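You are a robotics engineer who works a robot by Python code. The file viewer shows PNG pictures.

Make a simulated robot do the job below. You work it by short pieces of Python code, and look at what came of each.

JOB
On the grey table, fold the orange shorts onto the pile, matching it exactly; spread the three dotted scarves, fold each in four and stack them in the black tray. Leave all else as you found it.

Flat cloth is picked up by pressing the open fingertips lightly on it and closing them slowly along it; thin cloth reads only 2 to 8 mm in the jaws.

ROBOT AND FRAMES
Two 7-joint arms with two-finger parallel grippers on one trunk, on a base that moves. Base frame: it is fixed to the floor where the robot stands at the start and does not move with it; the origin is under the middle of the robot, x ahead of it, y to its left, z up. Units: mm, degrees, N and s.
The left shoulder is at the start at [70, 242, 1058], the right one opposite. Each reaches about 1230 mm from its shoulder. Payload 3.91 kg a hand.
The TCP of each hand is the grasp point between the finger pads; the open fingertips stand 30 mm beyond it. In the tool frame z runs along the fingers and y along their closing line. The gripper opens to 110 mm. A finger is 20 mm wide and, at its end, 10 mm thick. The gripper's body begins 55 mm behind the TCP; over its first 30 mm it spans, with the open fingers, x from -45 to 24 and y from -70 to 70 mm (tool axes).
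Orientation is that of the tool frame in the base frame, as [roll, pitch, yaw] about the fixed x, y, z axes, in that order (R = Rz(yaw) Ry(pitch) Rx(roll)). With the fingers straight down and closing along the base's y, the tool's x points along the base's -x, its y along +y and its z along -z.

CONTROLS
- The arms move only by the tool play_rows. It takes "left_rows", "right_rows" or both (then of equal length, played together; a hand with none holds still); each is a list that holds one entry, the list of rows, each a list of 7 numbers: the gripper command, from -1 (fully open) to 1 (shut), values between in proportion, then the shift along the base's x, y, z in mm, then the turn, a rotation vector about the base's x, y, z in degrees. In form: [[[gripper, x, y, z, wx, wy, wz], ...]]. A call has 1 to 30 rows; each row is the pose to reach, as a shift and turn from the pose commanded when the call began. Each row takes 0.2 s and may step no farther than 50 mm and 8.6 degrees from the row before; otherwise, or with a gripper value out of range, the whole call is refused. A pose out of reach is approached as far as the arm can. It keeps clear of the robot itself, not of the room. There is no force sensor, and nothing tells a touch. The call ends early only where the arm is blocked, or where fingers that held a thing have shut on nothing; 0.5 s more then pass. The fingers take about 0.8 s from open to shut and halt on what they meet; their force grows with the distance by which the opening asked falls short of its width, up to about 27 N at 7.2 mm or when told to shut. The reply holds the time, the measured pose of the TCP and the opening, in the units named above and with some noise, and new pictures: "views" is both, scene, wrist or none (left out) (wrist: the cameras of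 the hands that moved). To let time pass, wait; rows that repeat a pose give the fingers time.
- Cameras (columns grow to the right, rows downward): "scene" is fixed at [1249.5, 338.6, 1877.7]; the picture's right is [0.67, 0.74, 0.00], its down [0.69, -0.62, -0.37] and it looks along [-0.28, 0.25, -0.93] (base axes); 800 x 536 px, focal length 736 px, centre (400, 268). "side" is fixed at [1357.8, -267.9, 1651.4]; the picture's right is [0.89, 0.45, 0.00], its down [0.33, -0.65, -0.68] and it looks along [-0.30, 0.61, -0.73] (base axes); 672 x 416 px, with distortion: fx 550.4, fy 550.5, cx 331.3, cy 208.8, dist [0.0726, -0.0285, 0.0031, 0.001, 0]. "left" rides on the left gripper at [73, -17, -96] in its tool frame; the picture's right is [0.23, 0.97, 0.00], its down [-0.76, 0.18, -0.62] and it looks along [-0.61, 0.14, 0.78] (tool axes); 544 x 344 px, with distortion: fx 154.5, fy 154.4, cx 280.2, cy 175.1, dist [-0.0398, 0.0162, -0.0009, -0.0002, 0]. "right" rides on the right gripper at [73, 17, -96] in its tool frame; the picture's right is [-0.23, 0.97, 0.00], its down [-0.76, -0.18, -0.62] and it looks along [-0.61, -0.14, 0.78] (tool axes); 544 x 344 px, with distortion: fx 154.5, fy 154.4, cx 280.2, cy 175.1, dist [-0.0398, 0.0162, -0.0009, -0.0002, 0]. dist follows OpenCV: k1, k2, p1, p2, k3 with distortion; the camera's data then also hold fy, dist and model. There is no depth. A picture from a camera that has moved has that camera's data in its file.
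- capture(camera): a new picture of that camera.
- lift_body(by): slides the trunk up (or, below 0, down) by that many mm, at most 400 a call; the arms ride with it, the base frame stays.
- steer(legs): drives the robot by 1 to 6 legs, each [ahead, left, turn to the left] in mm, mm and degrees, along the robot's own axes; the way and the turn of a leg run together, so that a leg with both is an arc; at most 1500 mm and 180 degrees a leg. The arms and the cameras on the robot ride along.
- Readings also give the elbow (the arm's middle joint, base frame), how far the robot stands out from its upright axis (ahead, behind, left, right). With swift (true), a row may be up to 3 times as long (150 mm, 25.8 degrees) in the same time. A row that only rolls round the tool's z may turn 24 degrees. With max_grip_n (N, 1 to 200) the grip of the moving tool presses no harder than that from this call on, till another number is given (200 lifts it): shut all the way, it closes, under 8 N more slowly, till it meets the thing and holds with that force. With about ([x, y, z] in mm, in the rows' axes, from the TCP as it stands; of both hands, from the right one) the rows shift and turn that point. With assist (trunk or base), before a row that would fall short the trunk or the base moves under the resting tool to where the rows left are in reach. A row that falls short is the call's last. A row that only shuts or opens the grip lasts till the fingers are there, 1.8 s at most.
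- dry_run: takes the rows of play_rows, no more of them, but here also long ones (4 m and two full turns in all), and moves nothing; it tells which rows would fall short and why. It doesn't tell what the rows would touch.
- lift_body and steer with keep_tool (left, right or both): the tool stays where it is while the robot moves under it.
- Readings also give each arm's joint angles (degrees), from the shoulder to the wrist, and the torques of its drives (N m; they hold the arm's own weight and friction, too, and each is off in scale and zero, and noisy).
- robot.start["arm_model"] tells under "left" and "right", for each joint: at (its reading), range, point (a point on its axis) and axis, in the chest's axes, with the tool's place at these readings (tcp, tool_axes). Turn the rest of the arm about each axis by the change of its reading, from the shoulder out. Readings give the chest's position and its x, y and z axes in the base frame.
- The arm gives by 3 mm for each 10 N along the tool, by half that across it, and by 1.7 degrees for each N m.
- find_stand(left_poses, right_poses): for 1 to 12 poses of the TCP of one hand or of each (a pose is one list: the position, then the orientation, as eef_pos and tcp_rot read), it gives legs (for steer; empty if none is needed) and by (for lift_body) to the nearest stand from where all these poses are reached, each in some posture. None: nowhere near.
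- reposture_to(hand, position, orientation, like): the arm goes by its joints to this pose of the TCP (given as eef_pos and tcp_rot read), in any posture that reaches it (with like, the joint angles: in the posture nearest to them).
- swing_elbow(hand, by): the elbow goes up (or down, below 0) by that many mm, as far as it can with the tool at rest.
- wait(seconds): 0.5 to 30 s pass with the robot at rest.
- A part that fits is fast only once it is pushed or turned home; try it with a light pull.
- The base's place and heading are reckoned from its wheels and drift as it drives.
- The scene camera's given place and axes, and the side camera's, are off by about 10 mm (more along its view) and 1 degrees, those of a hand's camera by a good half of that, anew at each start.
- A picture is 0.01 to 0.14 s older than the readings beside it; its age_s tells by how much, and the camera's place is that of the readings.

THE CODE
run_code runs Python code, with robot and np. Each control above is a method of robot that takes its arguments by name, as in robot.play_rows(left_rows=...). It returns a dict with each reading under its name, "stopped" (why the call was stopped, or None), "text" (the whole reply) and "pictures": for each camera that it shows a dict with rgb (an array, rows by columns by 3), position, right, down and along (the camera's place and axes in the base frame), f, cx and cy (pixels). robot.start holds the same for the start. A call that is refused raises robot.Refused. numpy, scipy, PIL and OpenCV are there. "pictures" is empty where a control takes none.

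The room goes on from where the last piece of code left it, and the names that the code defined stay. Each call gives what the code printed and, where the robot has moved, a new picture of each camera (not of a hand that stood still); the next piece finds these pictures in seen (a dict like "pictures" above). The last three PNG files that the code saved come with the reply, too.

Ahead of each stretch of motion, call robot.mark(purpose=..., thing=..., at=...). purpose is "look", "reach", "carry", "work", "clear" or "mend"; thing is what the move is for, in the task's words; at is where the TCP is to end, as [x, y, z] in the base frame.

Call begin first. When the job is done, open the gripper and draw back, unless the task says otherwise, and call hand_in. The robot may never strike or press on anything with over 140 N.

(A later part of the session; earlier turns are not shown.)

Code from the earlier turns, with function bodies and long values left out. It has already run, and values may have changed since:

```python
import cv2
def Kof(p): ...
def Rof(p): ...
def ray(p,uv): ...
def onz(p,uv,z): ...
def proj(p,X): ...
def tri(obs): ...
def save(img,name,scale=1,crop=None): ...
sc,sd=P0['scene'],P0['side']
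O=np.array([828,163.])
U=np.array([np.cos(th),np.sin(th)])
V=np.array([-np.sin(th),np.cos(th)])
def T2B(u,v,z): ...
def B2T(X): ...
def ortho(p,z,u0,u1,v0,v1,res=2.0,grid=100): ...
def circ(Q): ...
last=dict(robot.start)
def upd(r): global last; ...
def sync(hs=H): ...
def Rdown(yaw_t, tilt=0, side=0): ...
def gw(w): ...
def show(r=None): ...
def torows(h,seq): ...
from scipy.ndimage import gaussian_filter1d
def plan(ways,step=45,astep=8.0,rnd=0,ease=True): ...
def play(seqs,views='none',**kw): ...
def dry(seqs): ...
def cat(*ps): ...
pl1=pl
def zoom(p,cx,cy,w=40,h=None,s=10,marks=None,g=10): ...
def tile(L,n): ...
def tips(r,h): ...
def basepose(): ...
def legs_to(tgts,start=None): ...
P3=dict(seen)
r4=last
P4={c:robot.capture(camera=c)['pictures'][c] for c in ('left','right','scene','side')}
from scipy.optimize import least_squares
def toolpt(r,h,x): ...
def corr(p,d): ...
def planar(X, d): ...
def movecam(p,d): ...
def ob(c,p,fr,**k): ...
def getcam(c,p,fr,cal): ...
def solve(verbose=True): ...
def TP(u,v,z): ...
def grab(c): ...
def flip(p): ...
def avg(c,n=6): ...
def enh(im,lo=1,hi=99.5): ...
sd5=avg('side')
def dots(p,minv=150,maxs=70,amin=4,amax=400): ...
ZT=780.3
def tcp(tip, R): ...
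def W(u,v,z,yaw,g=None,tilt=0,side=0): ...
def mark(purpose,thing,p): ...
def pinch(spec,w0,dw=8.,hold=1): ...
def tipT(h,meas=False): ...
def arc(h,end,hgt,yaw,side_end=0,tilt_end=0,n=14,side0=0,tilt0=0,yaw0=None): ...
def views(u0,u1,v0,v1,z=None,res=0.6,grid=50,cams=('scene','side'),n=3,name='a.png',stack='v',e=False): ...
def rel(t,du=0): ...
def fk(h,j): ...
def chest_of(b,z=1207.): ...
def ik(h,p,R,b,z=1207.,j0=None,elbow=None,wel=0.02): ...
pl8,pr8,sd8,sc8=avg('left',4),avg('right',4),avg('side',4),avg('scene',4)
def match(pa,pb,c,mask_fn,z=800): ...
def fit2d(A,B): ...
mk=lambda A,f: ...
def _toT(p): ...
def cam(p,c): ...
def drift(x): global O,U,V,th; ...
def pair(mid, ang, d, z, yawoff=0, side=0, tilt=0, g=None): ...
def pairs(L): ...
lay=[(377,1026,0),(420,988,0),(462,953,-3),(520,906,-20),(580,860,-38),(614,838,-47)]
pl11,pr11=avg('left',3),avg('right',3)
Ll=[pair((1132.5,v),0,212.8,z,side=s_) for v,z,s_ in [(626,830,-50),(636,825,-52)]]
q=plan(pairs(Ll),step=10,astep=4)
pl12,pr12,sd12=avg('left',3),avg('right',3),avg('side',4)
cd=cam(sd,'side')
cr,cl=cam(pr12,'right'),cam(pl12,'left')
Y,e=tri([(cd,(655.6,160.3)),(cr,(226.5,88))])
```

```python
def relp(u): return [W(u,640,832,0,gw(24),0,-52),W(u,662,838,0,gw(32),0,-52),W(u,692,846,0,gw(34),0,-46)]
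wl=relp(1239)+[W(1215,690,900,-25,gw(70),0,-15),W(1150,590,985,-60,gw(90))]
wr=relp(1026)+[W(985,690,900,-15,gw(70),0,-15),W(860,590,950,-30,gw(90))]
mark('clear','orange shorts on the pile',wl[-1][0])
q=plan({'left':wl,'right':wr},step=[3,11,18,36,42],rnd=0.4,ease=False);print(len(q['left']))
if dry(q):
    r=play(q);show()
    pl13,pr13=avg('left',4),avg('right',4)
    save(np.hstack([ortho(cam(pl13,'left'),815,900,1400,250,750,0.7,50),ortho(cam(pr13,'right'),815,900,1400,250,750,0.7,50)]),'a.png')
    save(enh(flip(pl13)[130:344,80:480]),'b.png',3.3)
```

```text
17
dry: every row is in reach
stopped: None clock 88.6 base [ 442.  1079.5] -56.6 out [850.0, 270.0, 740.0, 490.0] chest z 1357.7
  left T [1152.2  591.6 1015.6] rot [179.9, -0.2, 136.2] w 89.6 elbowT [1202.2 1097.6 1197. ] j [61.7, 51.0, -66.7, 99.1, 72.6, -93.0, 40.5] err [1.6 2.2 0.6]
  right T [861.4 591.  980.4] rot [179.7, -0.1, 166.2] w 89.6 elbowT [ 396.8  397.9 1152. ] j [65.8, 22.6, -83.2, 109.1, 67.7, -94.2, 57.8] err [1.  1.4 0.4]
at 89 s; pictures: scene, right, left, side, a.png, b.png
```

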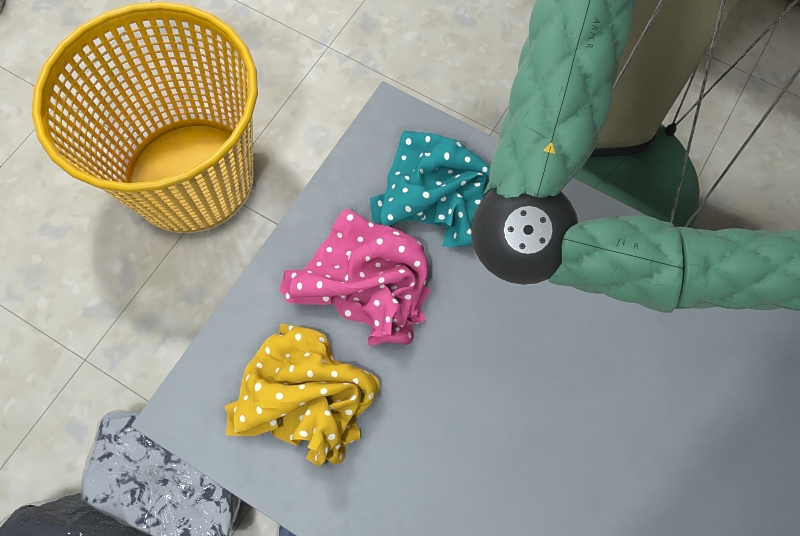

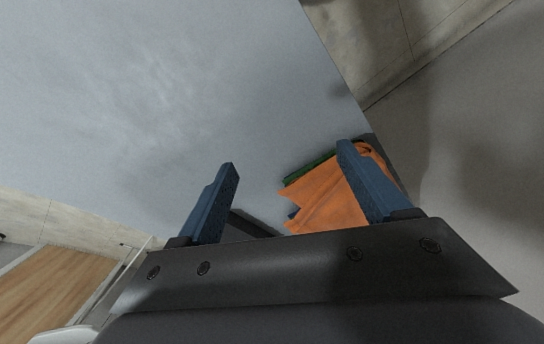

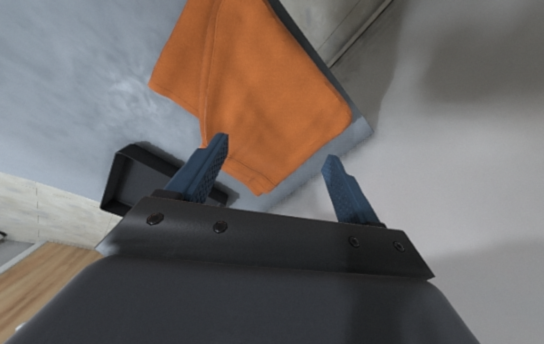

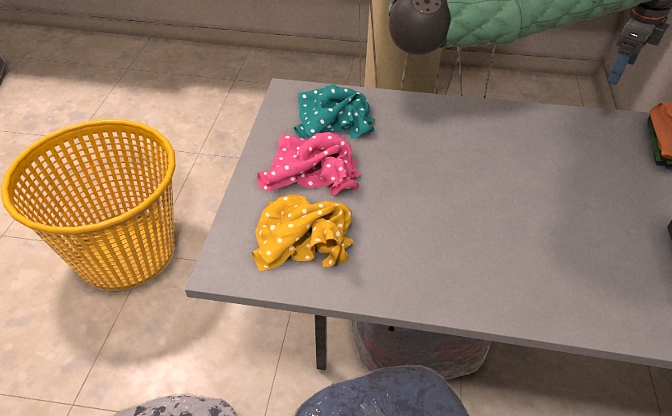

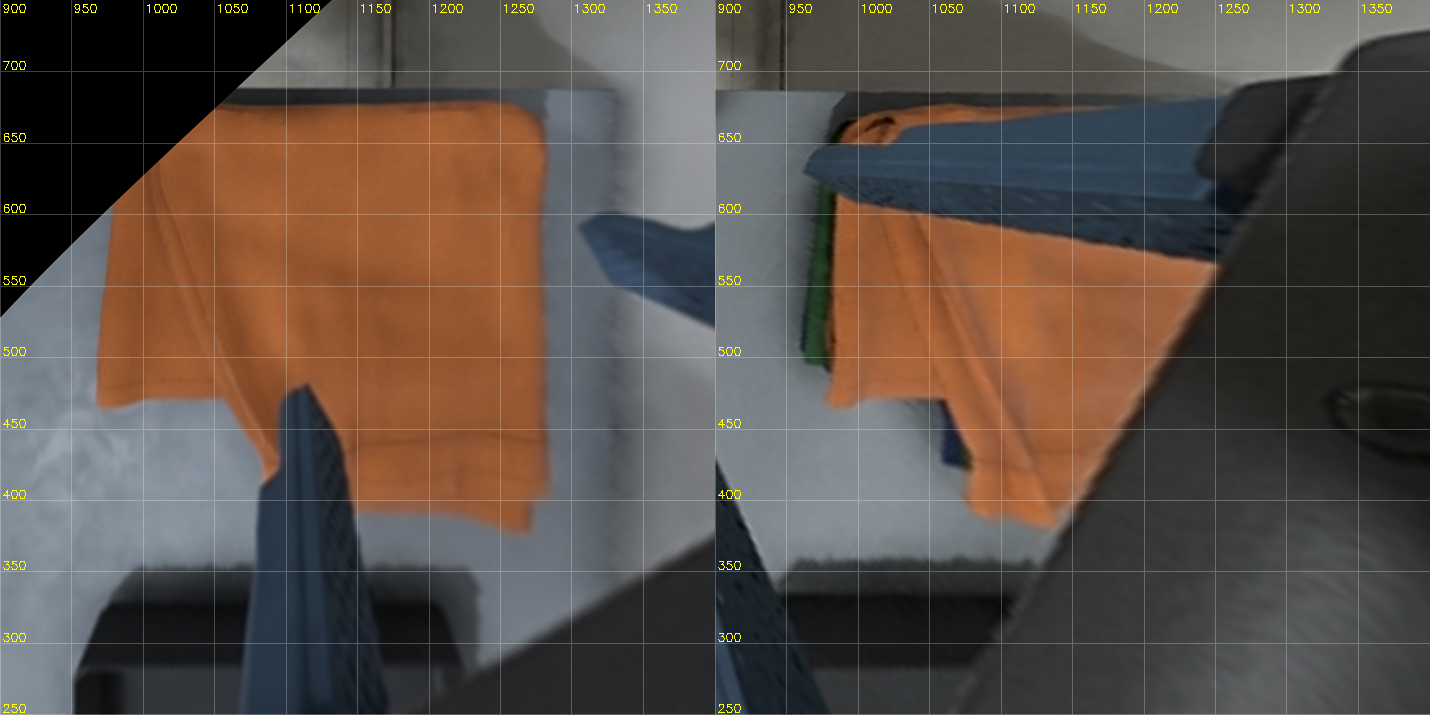

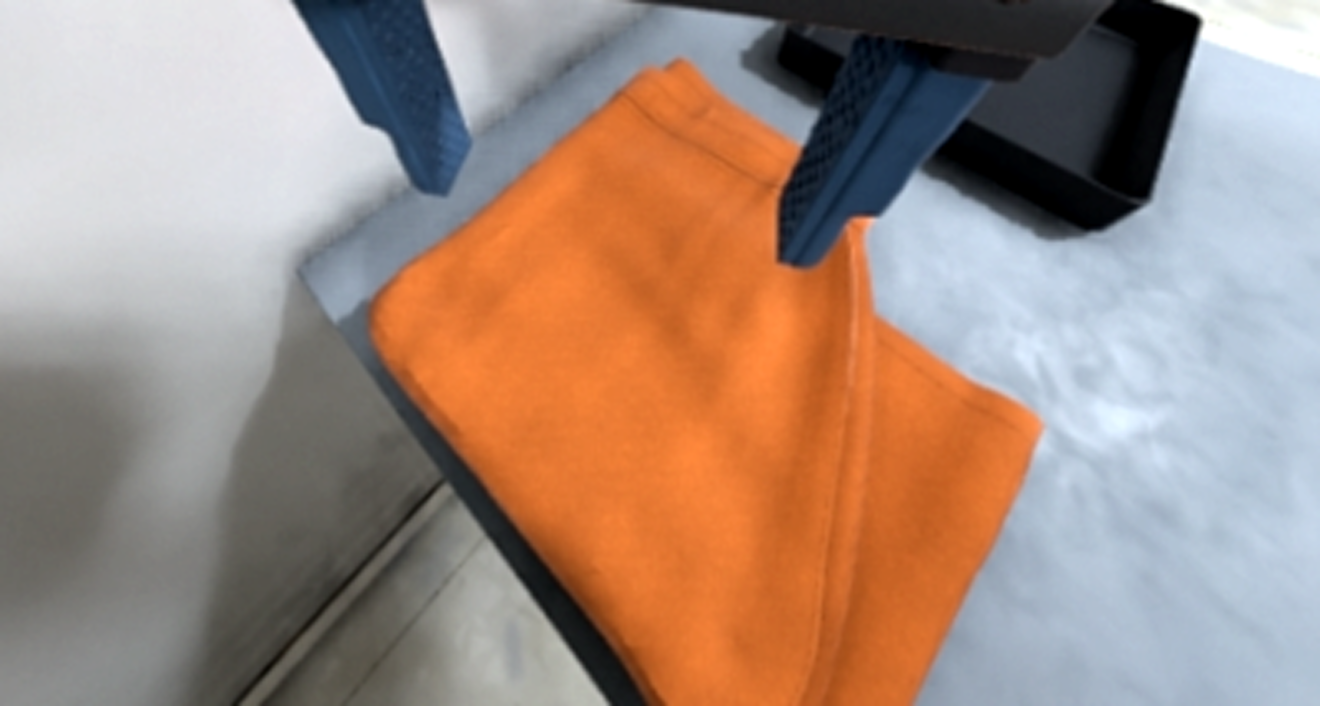

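```python
scH=avg('scene',10);sdH=avg('side',10)
save(ortho(cam(scH,'scene'),800,50,340,40,330,0.25,0),'a.png')
save(ortho(cam(scH,'scene'),800,50,340,230,520,0.25,0),'b.png')
save(ortho(cam(scH,'scene'),800,70,360,420,710,0.25,0),'c.png')
```

```text
at 89 s; pictures: a.png, b.png, c.png
```

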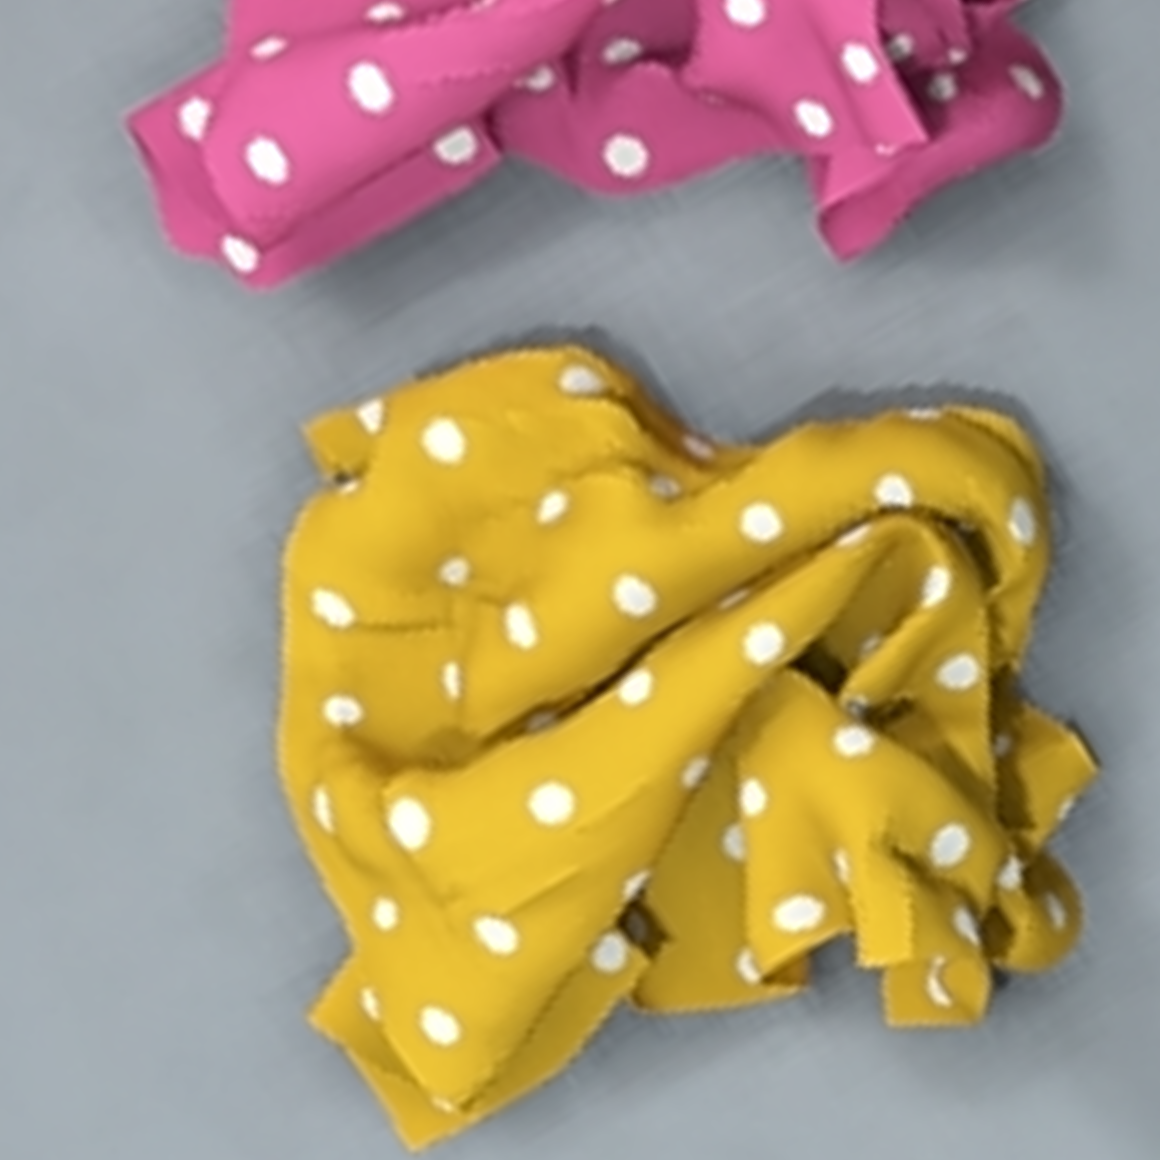

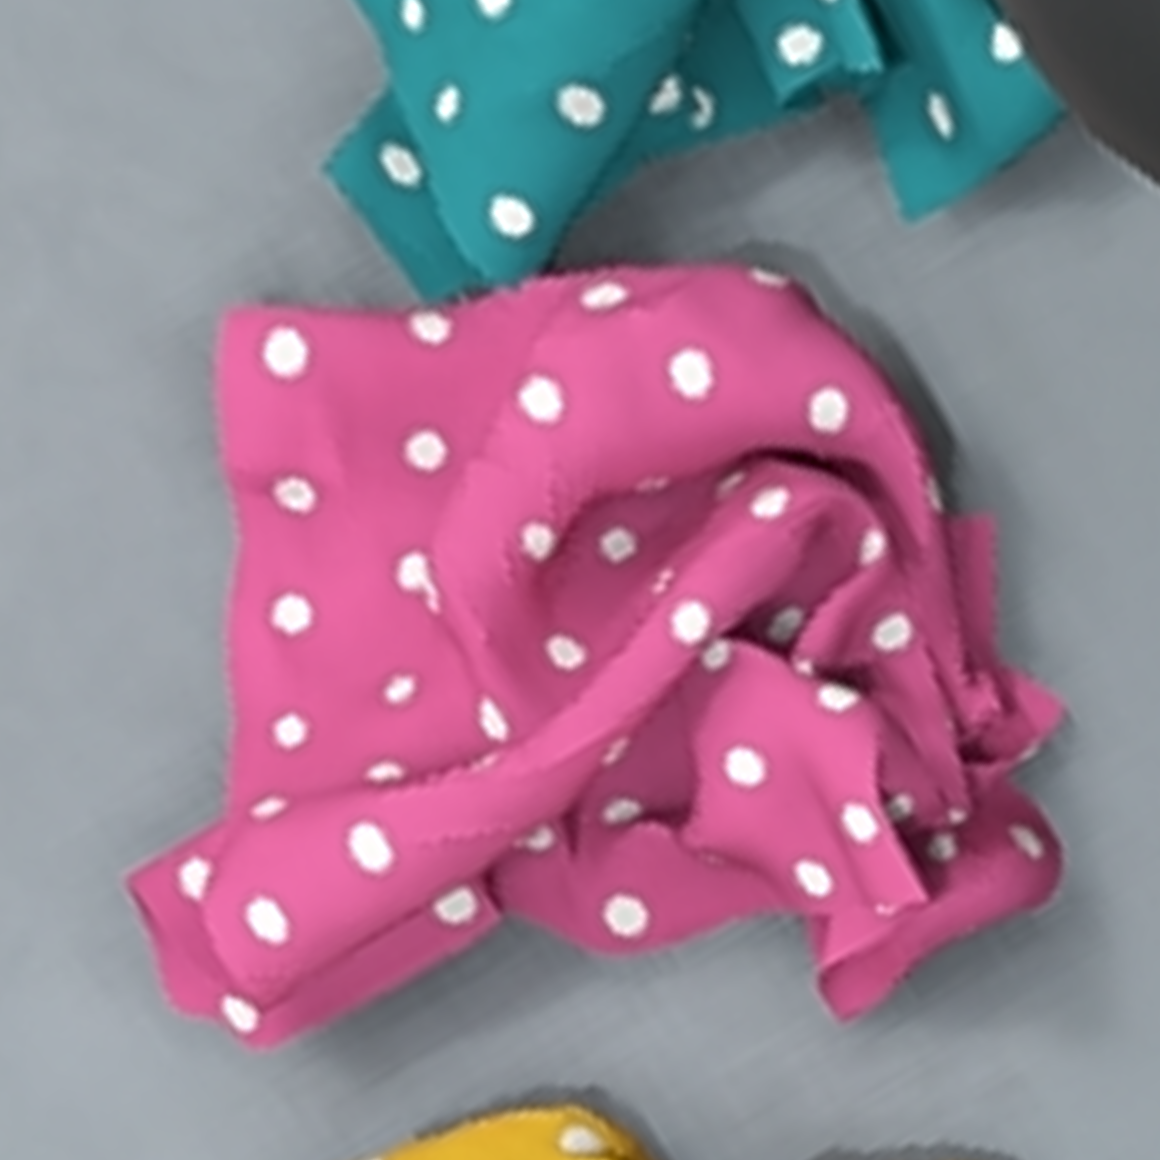

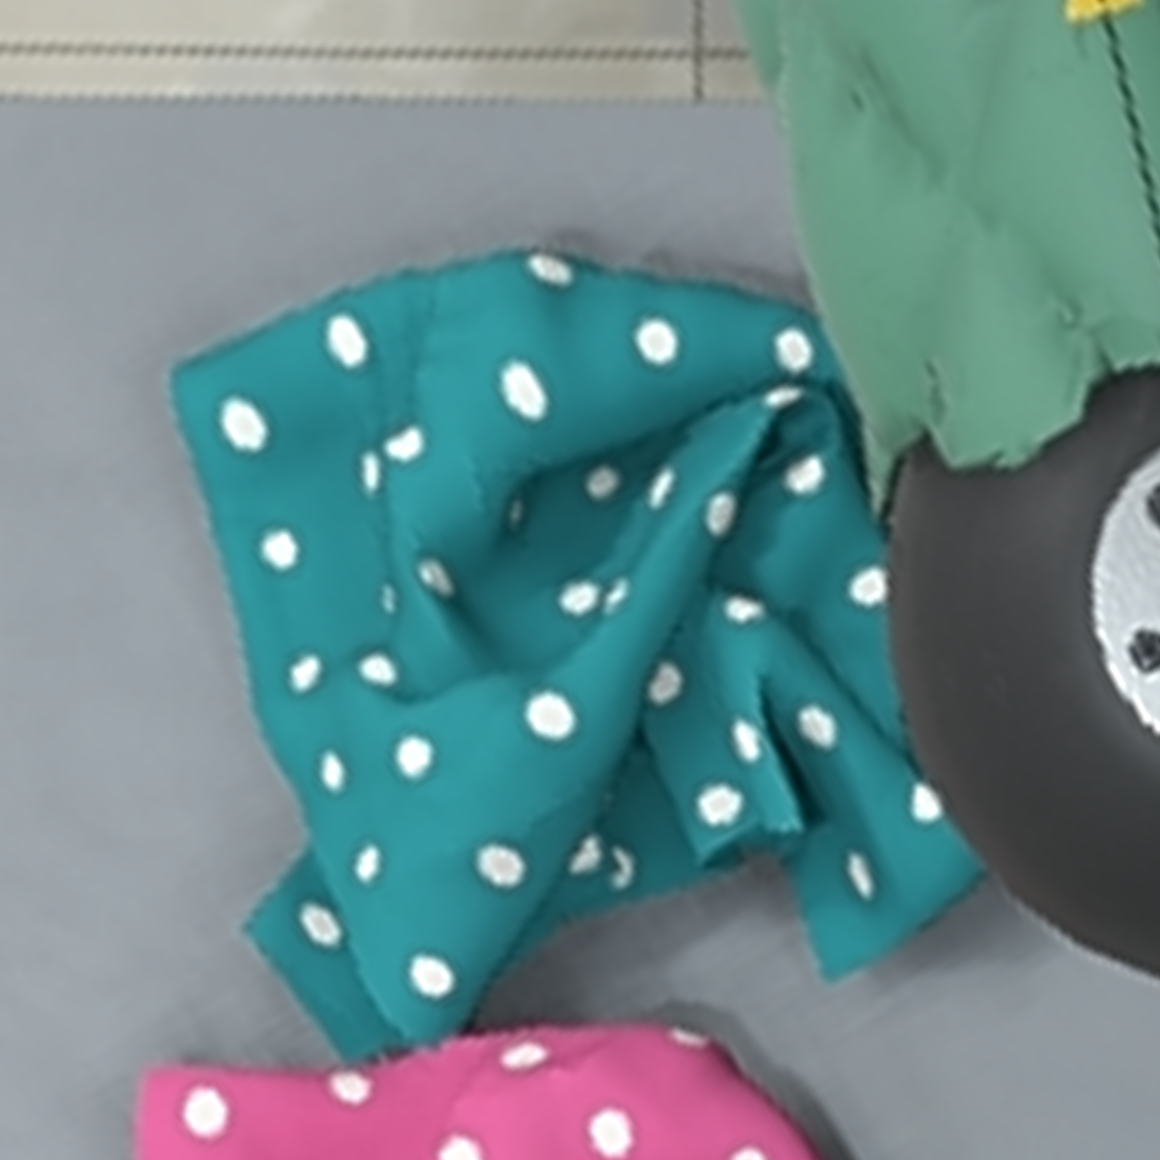

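```python
fl=lambda im:np.ascontiguousarray(im[::-1,::-1])
save(np.hstack([fl(zoom(pl1,70,115,140,160,s=6,g=200)),fl(zoom(P3['left'],60,170,120,160,s=6,g=200))]),'a.png')
save(fl(zoom(P4['right'],170,105,270,210,s=5,g=500)),'b.png')
save(zoom(sdH,315,178,140,200,s=7,g=500),'c.png')
```

```text
at 89 s; pictures: a.png, b.png, c.png
```

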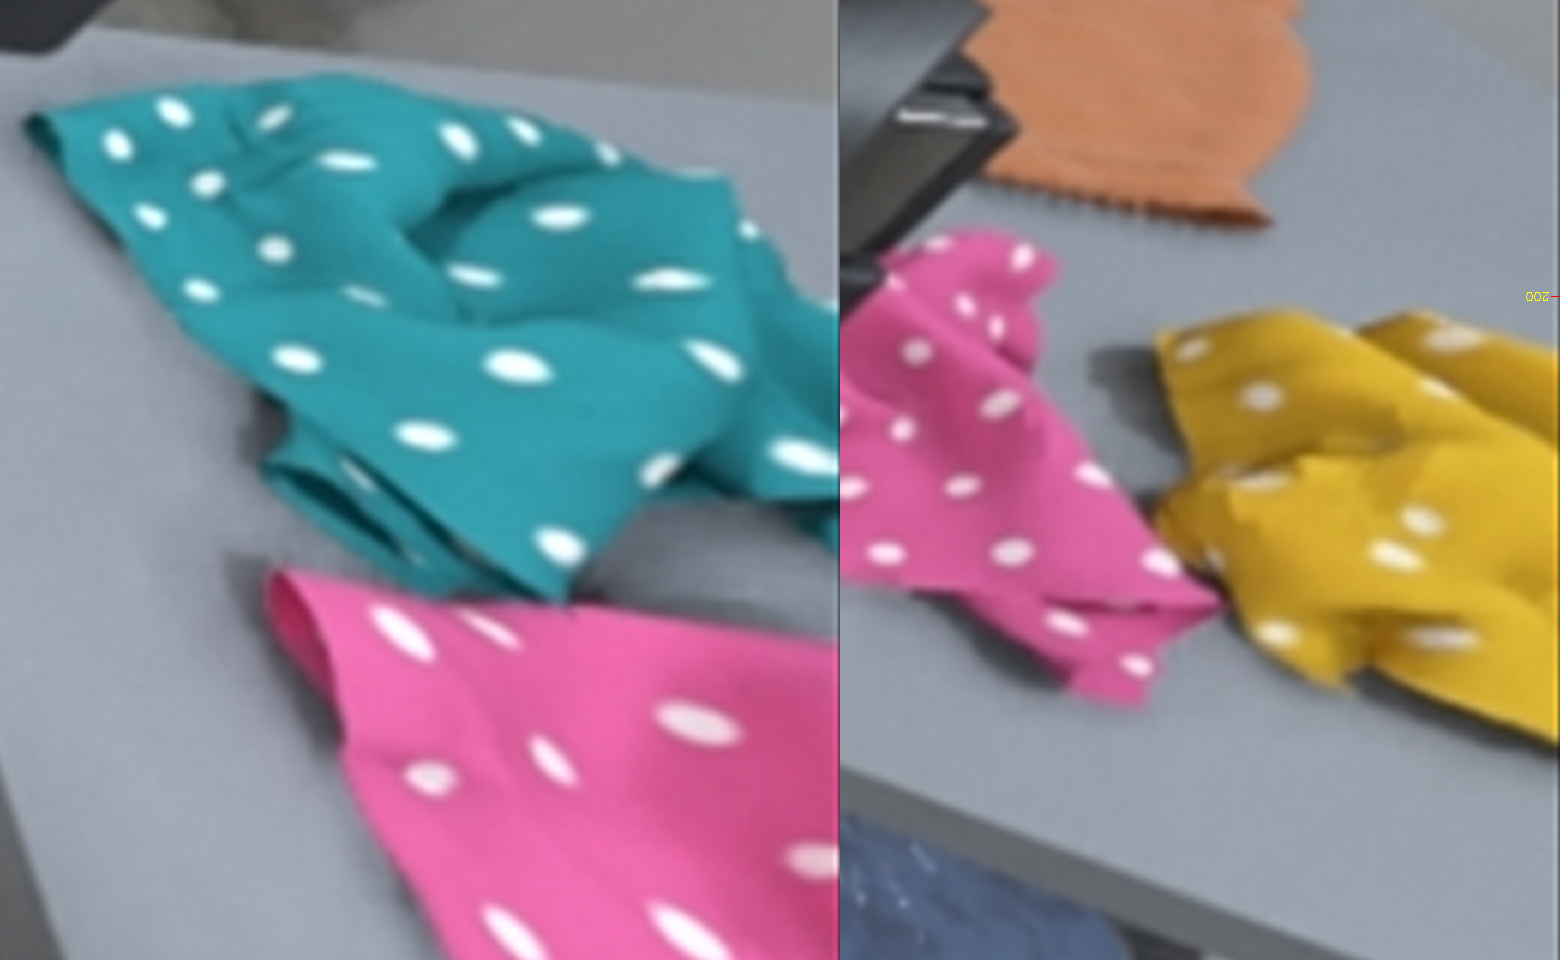

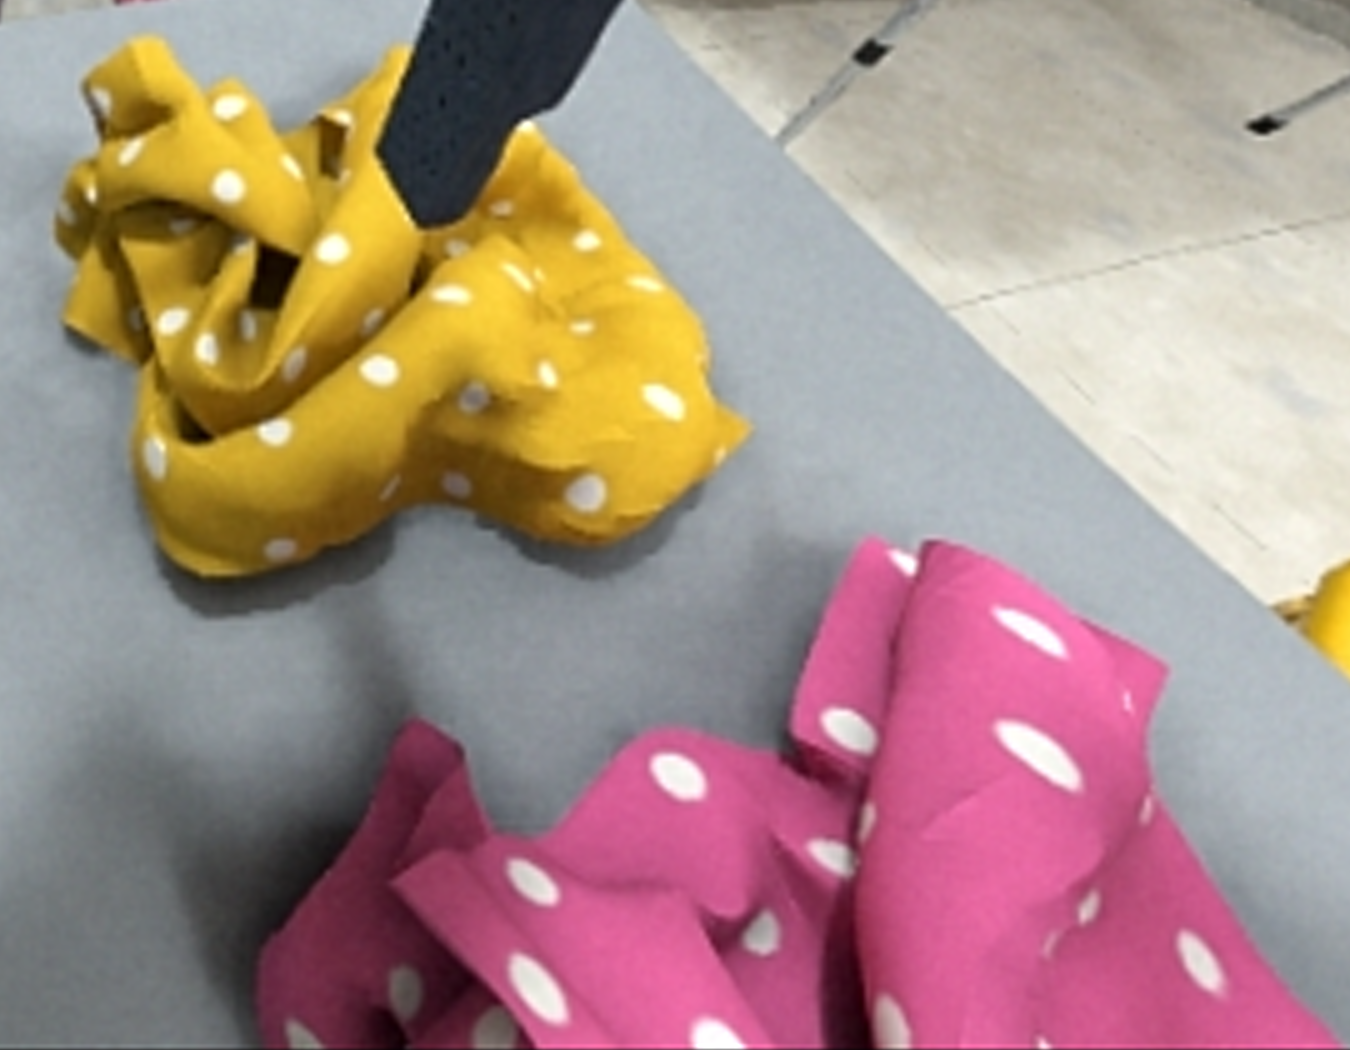

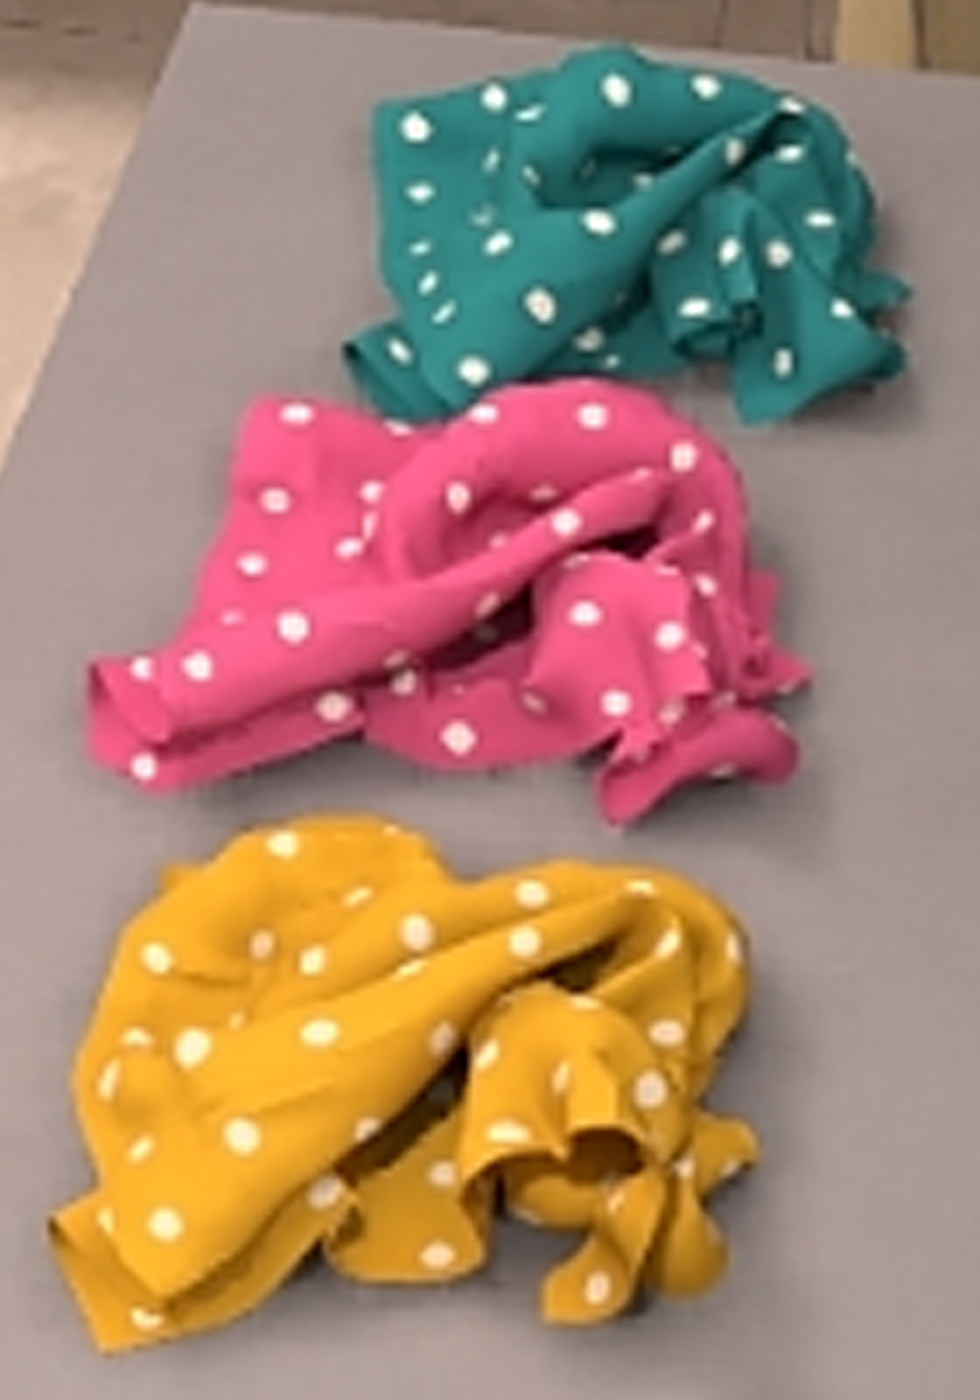

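```python
def dots3d(psc,psd,emax=1.2,zr=(776,860)):
    cs,cd=cam(psc,'scene'),cam(psd,'side');Ds,Dd=dots(psc),dots(psd)
    def keep(D,c):
        T=B2T(onz(c,D[:,:2],800));return D[(T[:,0]>25)&(T[:,0]<1350)&(T[:,1]>-30)&(T[:,1]<760)]
    Ds,Dd=keep(Ds,cs),keep(Dd,cd);out=[]
    for a in Ds:
        c=[]
        for b in Dd:
            dh=abs(a[2]-b[2]);dh=min(dh,180-dh)
            if dh>15: continue
            Y,e=tri([(cs,a[:2]),(cd,b[:2])])
            if e[0]<emax and zr[0]<Y[2]<zr[1]: c.append(B2T(Y))
        if len(c)==1: out.append(c[0])
    return np.array(out)
LM=dots3d(scH,sdH);print(len(LM))
def reloc(views_,LM,verbose=True):
    c0=np.array([700,400.])
    def tf(x):
        Rm=np.array([[np.cos(x[2]),-np.sin(x[2])],[np.sin(x[2]),np.cos(x[2])]]);Q=(LM[:,:2]-c0)@Rm.T+c0+x[:2]
        return np.c_[O+Q[:,:1]*U+Q[:,1:2]*V,LM[:,2]]
    DD=[(cam(p,c),dots(p,amin=3)[:,:2]) for p,c in views_]
    def res(x):
        Y=tf(x);R=[]
        for c,D in DD:
            uv=proj(c,Y);d=uv[:,None]-D[None];k=np.linalg.norm(d,axis=2).argmin(1);R.append(d[np.arange(len(uv)),k])
        return np.vstack(R)
    best=min(((np.minimum(np.linalg.norm(res(np.array([a,b,0])),axis=1),2.5).sum(),a,b) for a in range(-24,25,3) for b in range(-24,25,3)))
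    s_=least_squares(lambda x:np.r_[res(x).ravel(),x[2]/0.02],np.array([best[1],best[2],0.]),loss='cauchy',f_scale=0.7,x_scale=[1,1,0.002])
    n=(np.linalg.norm(res(s_.x),axis=1)<1.2).sum()
    if verbose: print('drift',s_.x[:2],round(np.degrees(s_.x[2]),2),'inliers',n)
    return s_.x
Lg=legs_to([(400,1045,-90)]);print(Lg)
mark('reach','corner of the yellow dotted scarf',W(135,215,ZT,0)[0])
r=upd(robot.steer(legs=Lg));sync();show()
pl14,pr14=avg('left',3),avg('right',3)
x=reloc([(pr14,'right')],LM)
save(np.hstack([ortho(cam(pr14,'right'),ZT,-50,700,-100,750,1.2,50),ortho(cam(pl14,'left'),ZT,600,1400,-100,750,1.2,50)]),'a.png')
```

```text
55
[[21.3, -50.8, -33.36]]
stopped: None clock 91.1 base [ 404.5 1045.5] -90.7 out [850.0, 270.0, 740.0, 490.0] chest z 1357.7
  left T [ 711.4  243.3 1014.9] rot [180.0, -0.2, 101.9] w 89.6 elbowT [1038.5  631.8 1197. ] j [61.7, 50.9, -66.7, 99.1, 72.5, -93.1, 40.7] err [0. 0. 0.]
  right T [471.7 406.9 980. ] rot [179.9, -0.1, 131.8] w 89.6 elbowT [ -22.2  511.4 1153. ] j [65.9, 22.7, -83.2, 109.1, 67.7, -94.2, 57.7] err [0. 0. 0.]
drift [ 2.7 -0.7] 0.05 inliers 9
at 91 s; pictures: scene, right, left, side, a.png
```

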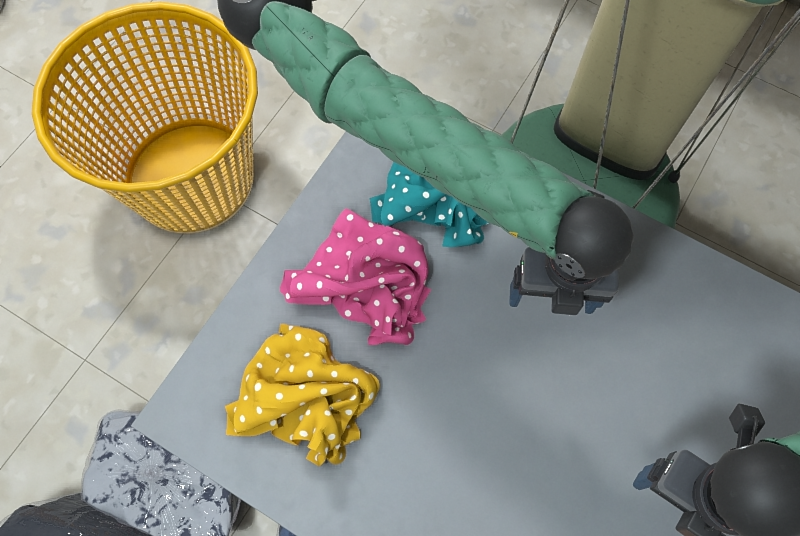

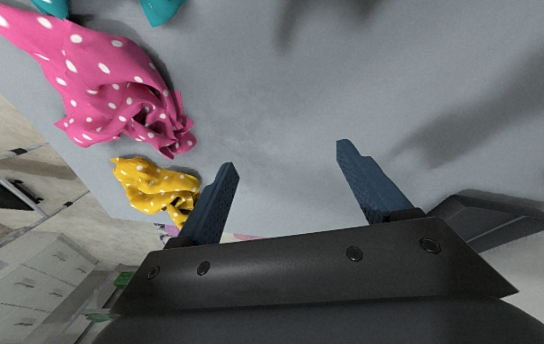

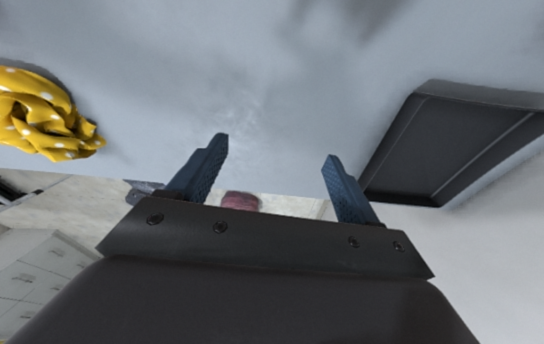

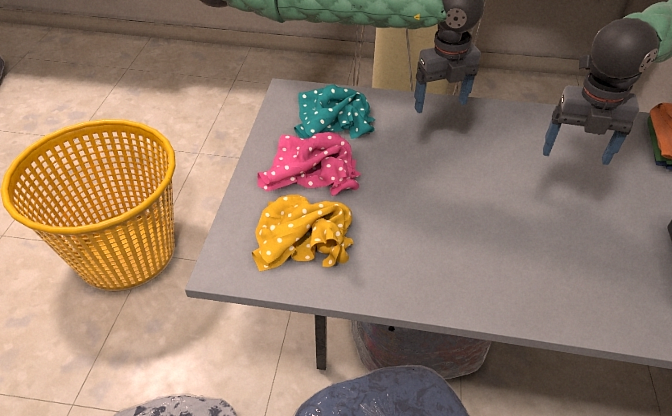

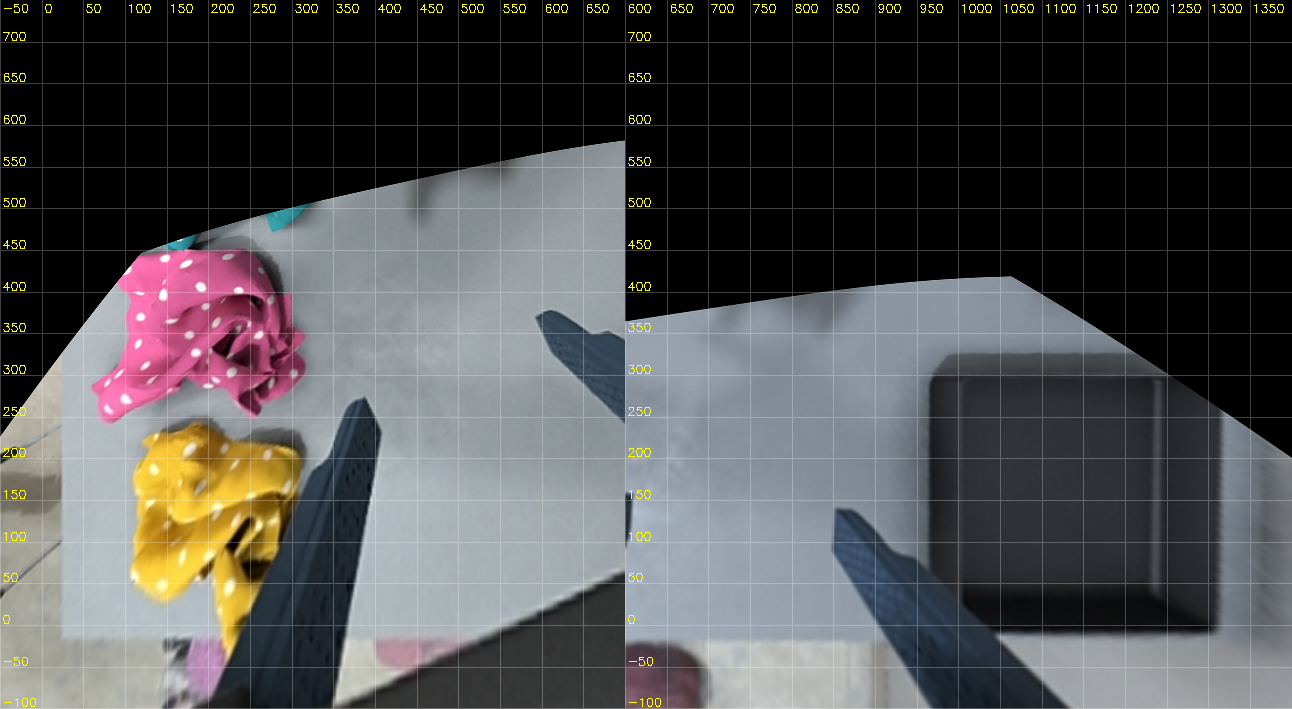

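```python
def tipoutline(h,r=None):
    r=r or last;w=r[h+'_grip_width']/2
    return [np.array([toolpt(r,h,[x,s_*y,30]) for x,y in((-10,w),(10,w),(10,w+10),(-10,w+10))]) for s_ in(-1,1)]
def tipviews(pairs_,name='a.png',r=None,pics=None):
    L=[]
    for c,h in pairs_:
        p=pics[c] if pics else avg(c,3);cc=cam(p,c)
        for o in tipoutline(h,r):
            uv=proj(cc,o);m=uv.mean(0);L.append(enh(zoom(p,m[0],m[1]-3,30,s=10,marks=uv,g=5)))
    save(tile(L,4),name)
tipviews([('side','left'),('side','right'),('scene','left'),('scene','right')])
tipviews([('side','left'),('side','right')],'b.png',r=r4,pics=P4) if False else None
def edgepts(p,c,a,b,n=12,half=14):
    # find table edge near the line a->b (table uv); returns offsets along the left normal
    cc=cam(p,c);a,b=np.array(a,float),np.array(b,float);d=(b-a)/np.linalg.norm(b-a);nn=np.array([-d[1],d[0]]);out=[]
    im=np.array(p['rgb'],np.float32)
    for f in np.linspace(0,1,n):
        q=a+(b-a)*f;t=np.arange(-half,half,0.5)
        uv=proj(cc,[T2B(*(q+nn*x),ZT) for x in t]).astype(np.float32)
        if uv.min()<2 or uv[:,0].max()>im.shape[1]-2 or uv[:,1].max()>im.shape[0]-2: continue
        val=cv2.remap(im,uv[None,:,0],uv[None,:,1],cv2.INTER_CUBIC)[0]
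        g=np.linalg.norm(gaussian_filter1d(val,2,axis=0,order=1),axis=1);out.append((q[0],q[1],t[g.argmax()],g.max()))
    return np.array(out)
print(edgepts(pl14,'left',(760,-23),(900,-23),5)[:,2],edgepts(pl8,'left',(300,-22),(600,-22),5)[:,2])
print(edgepts(pr14,'right',(40,-21),(130,-21),5)[:,2],edgepts(pr14,'right',(19,20),(19,220),5)[:,2])
print(edgepts(sdH,'side',(40,-21),(850,-21),7)[:,2],edgepts(scH,'scene',(19,20),(19,680),7)[:,2],edgepts(sdH,'side',(40,698),(900,698),7)[:,2])
```

```text
[5.  5.5 5.  3.5 3.5] [3.  2.  5.  4.5 6.5]
[4.  4.  4.5 6.  5. ] [-4.  -5.  -5.  -4.5 -5. ]
[ 0.5 -1.  -1.5 -2.  -3.  -4.  -4.5] [ 2.5  2.5  1.5  0.5  0.  -0.5 -1. ] [-4.  -4.  -3.5 -5.   9.5 -7.  -0.5]
at 91 s; pictures: a.png
```

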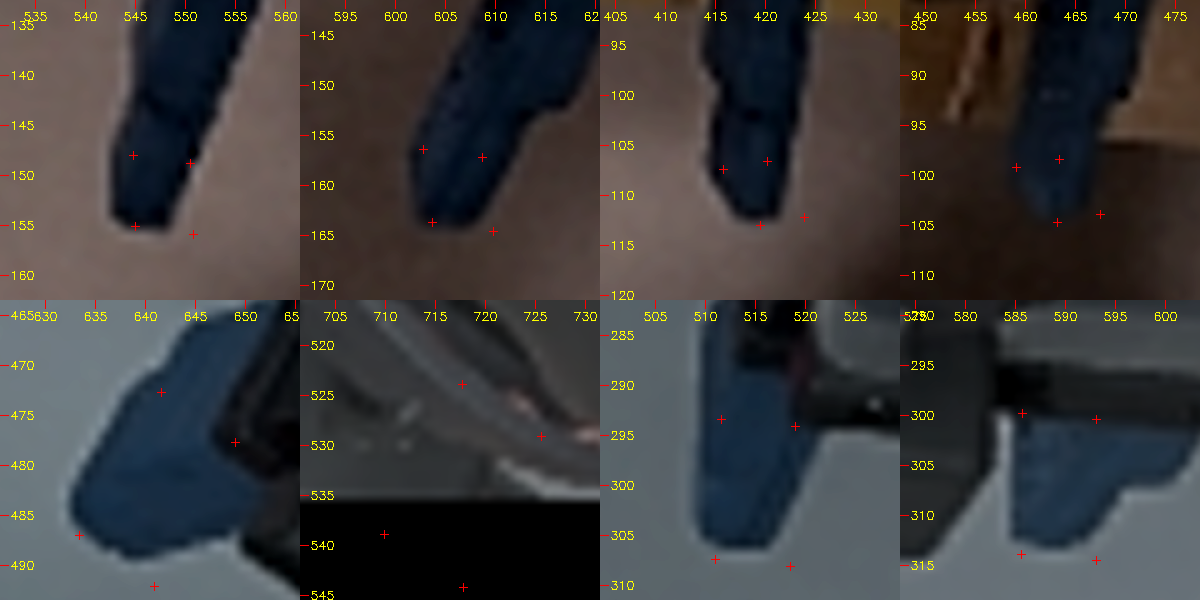

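```python
drift(np.array([3.5,0.3,0.0]))
mark('reach','corner of the yellow dotted scarf',W(135,219,ZT+60,-115)[0])
q=plan({'left':[W(260,222,ZT+130,-110,gw(70)),W(135,219,ZT+62,-115,gw(64))],'right':[W(60,270,ZT+165,-25,gw(70)),W(-45,150,ZT+150,-10,gw(64))]},step=46,rnd=1.0)
if dry(q):
    r=play(q);show()
    pl15,pr15=avg('left',3),avg('right',3)
    save(np.hstack([ortho(cam(pl15,'left'),784,40,260,100,320,0.33,20),ortho(cam(pr15,'right'),784,40,260,0,220,0.33,20)]),'a.png')
    save(fl(zoom(pl15,270,110,260,200,s=5,g=500)),'b.png')
```

```text
dry: every row is in reach
stopped: None clock 94.5 base [ 401.1 1045.4] -90.6 out [960.0, 270.0, 310.0, 720.0] chest z 1357.3
  left T [135.1 219.6 871.8] rot [179.9, -0.1, 81.5] w 64.8 elbowT [ 566.6  487.5 1122. ] j [63.2, -3.3, -79.5, 60.0, 60.6, -86.1, 37.9] err [-0.1  0.6 -0.5]
  right T [-45.6 150.1 960.4] rot [179.6, 0.3, -173.5] w 64.8 elbowT [-230.9  618.1 1241. ] j [71.5, 48.8, -81.5, 76.6, 79.4, -81.5, -53.4] err [-0.6 -0.1  0.1]
at 94 s; pictures: scene, right, left, side, a.png, b.png
```

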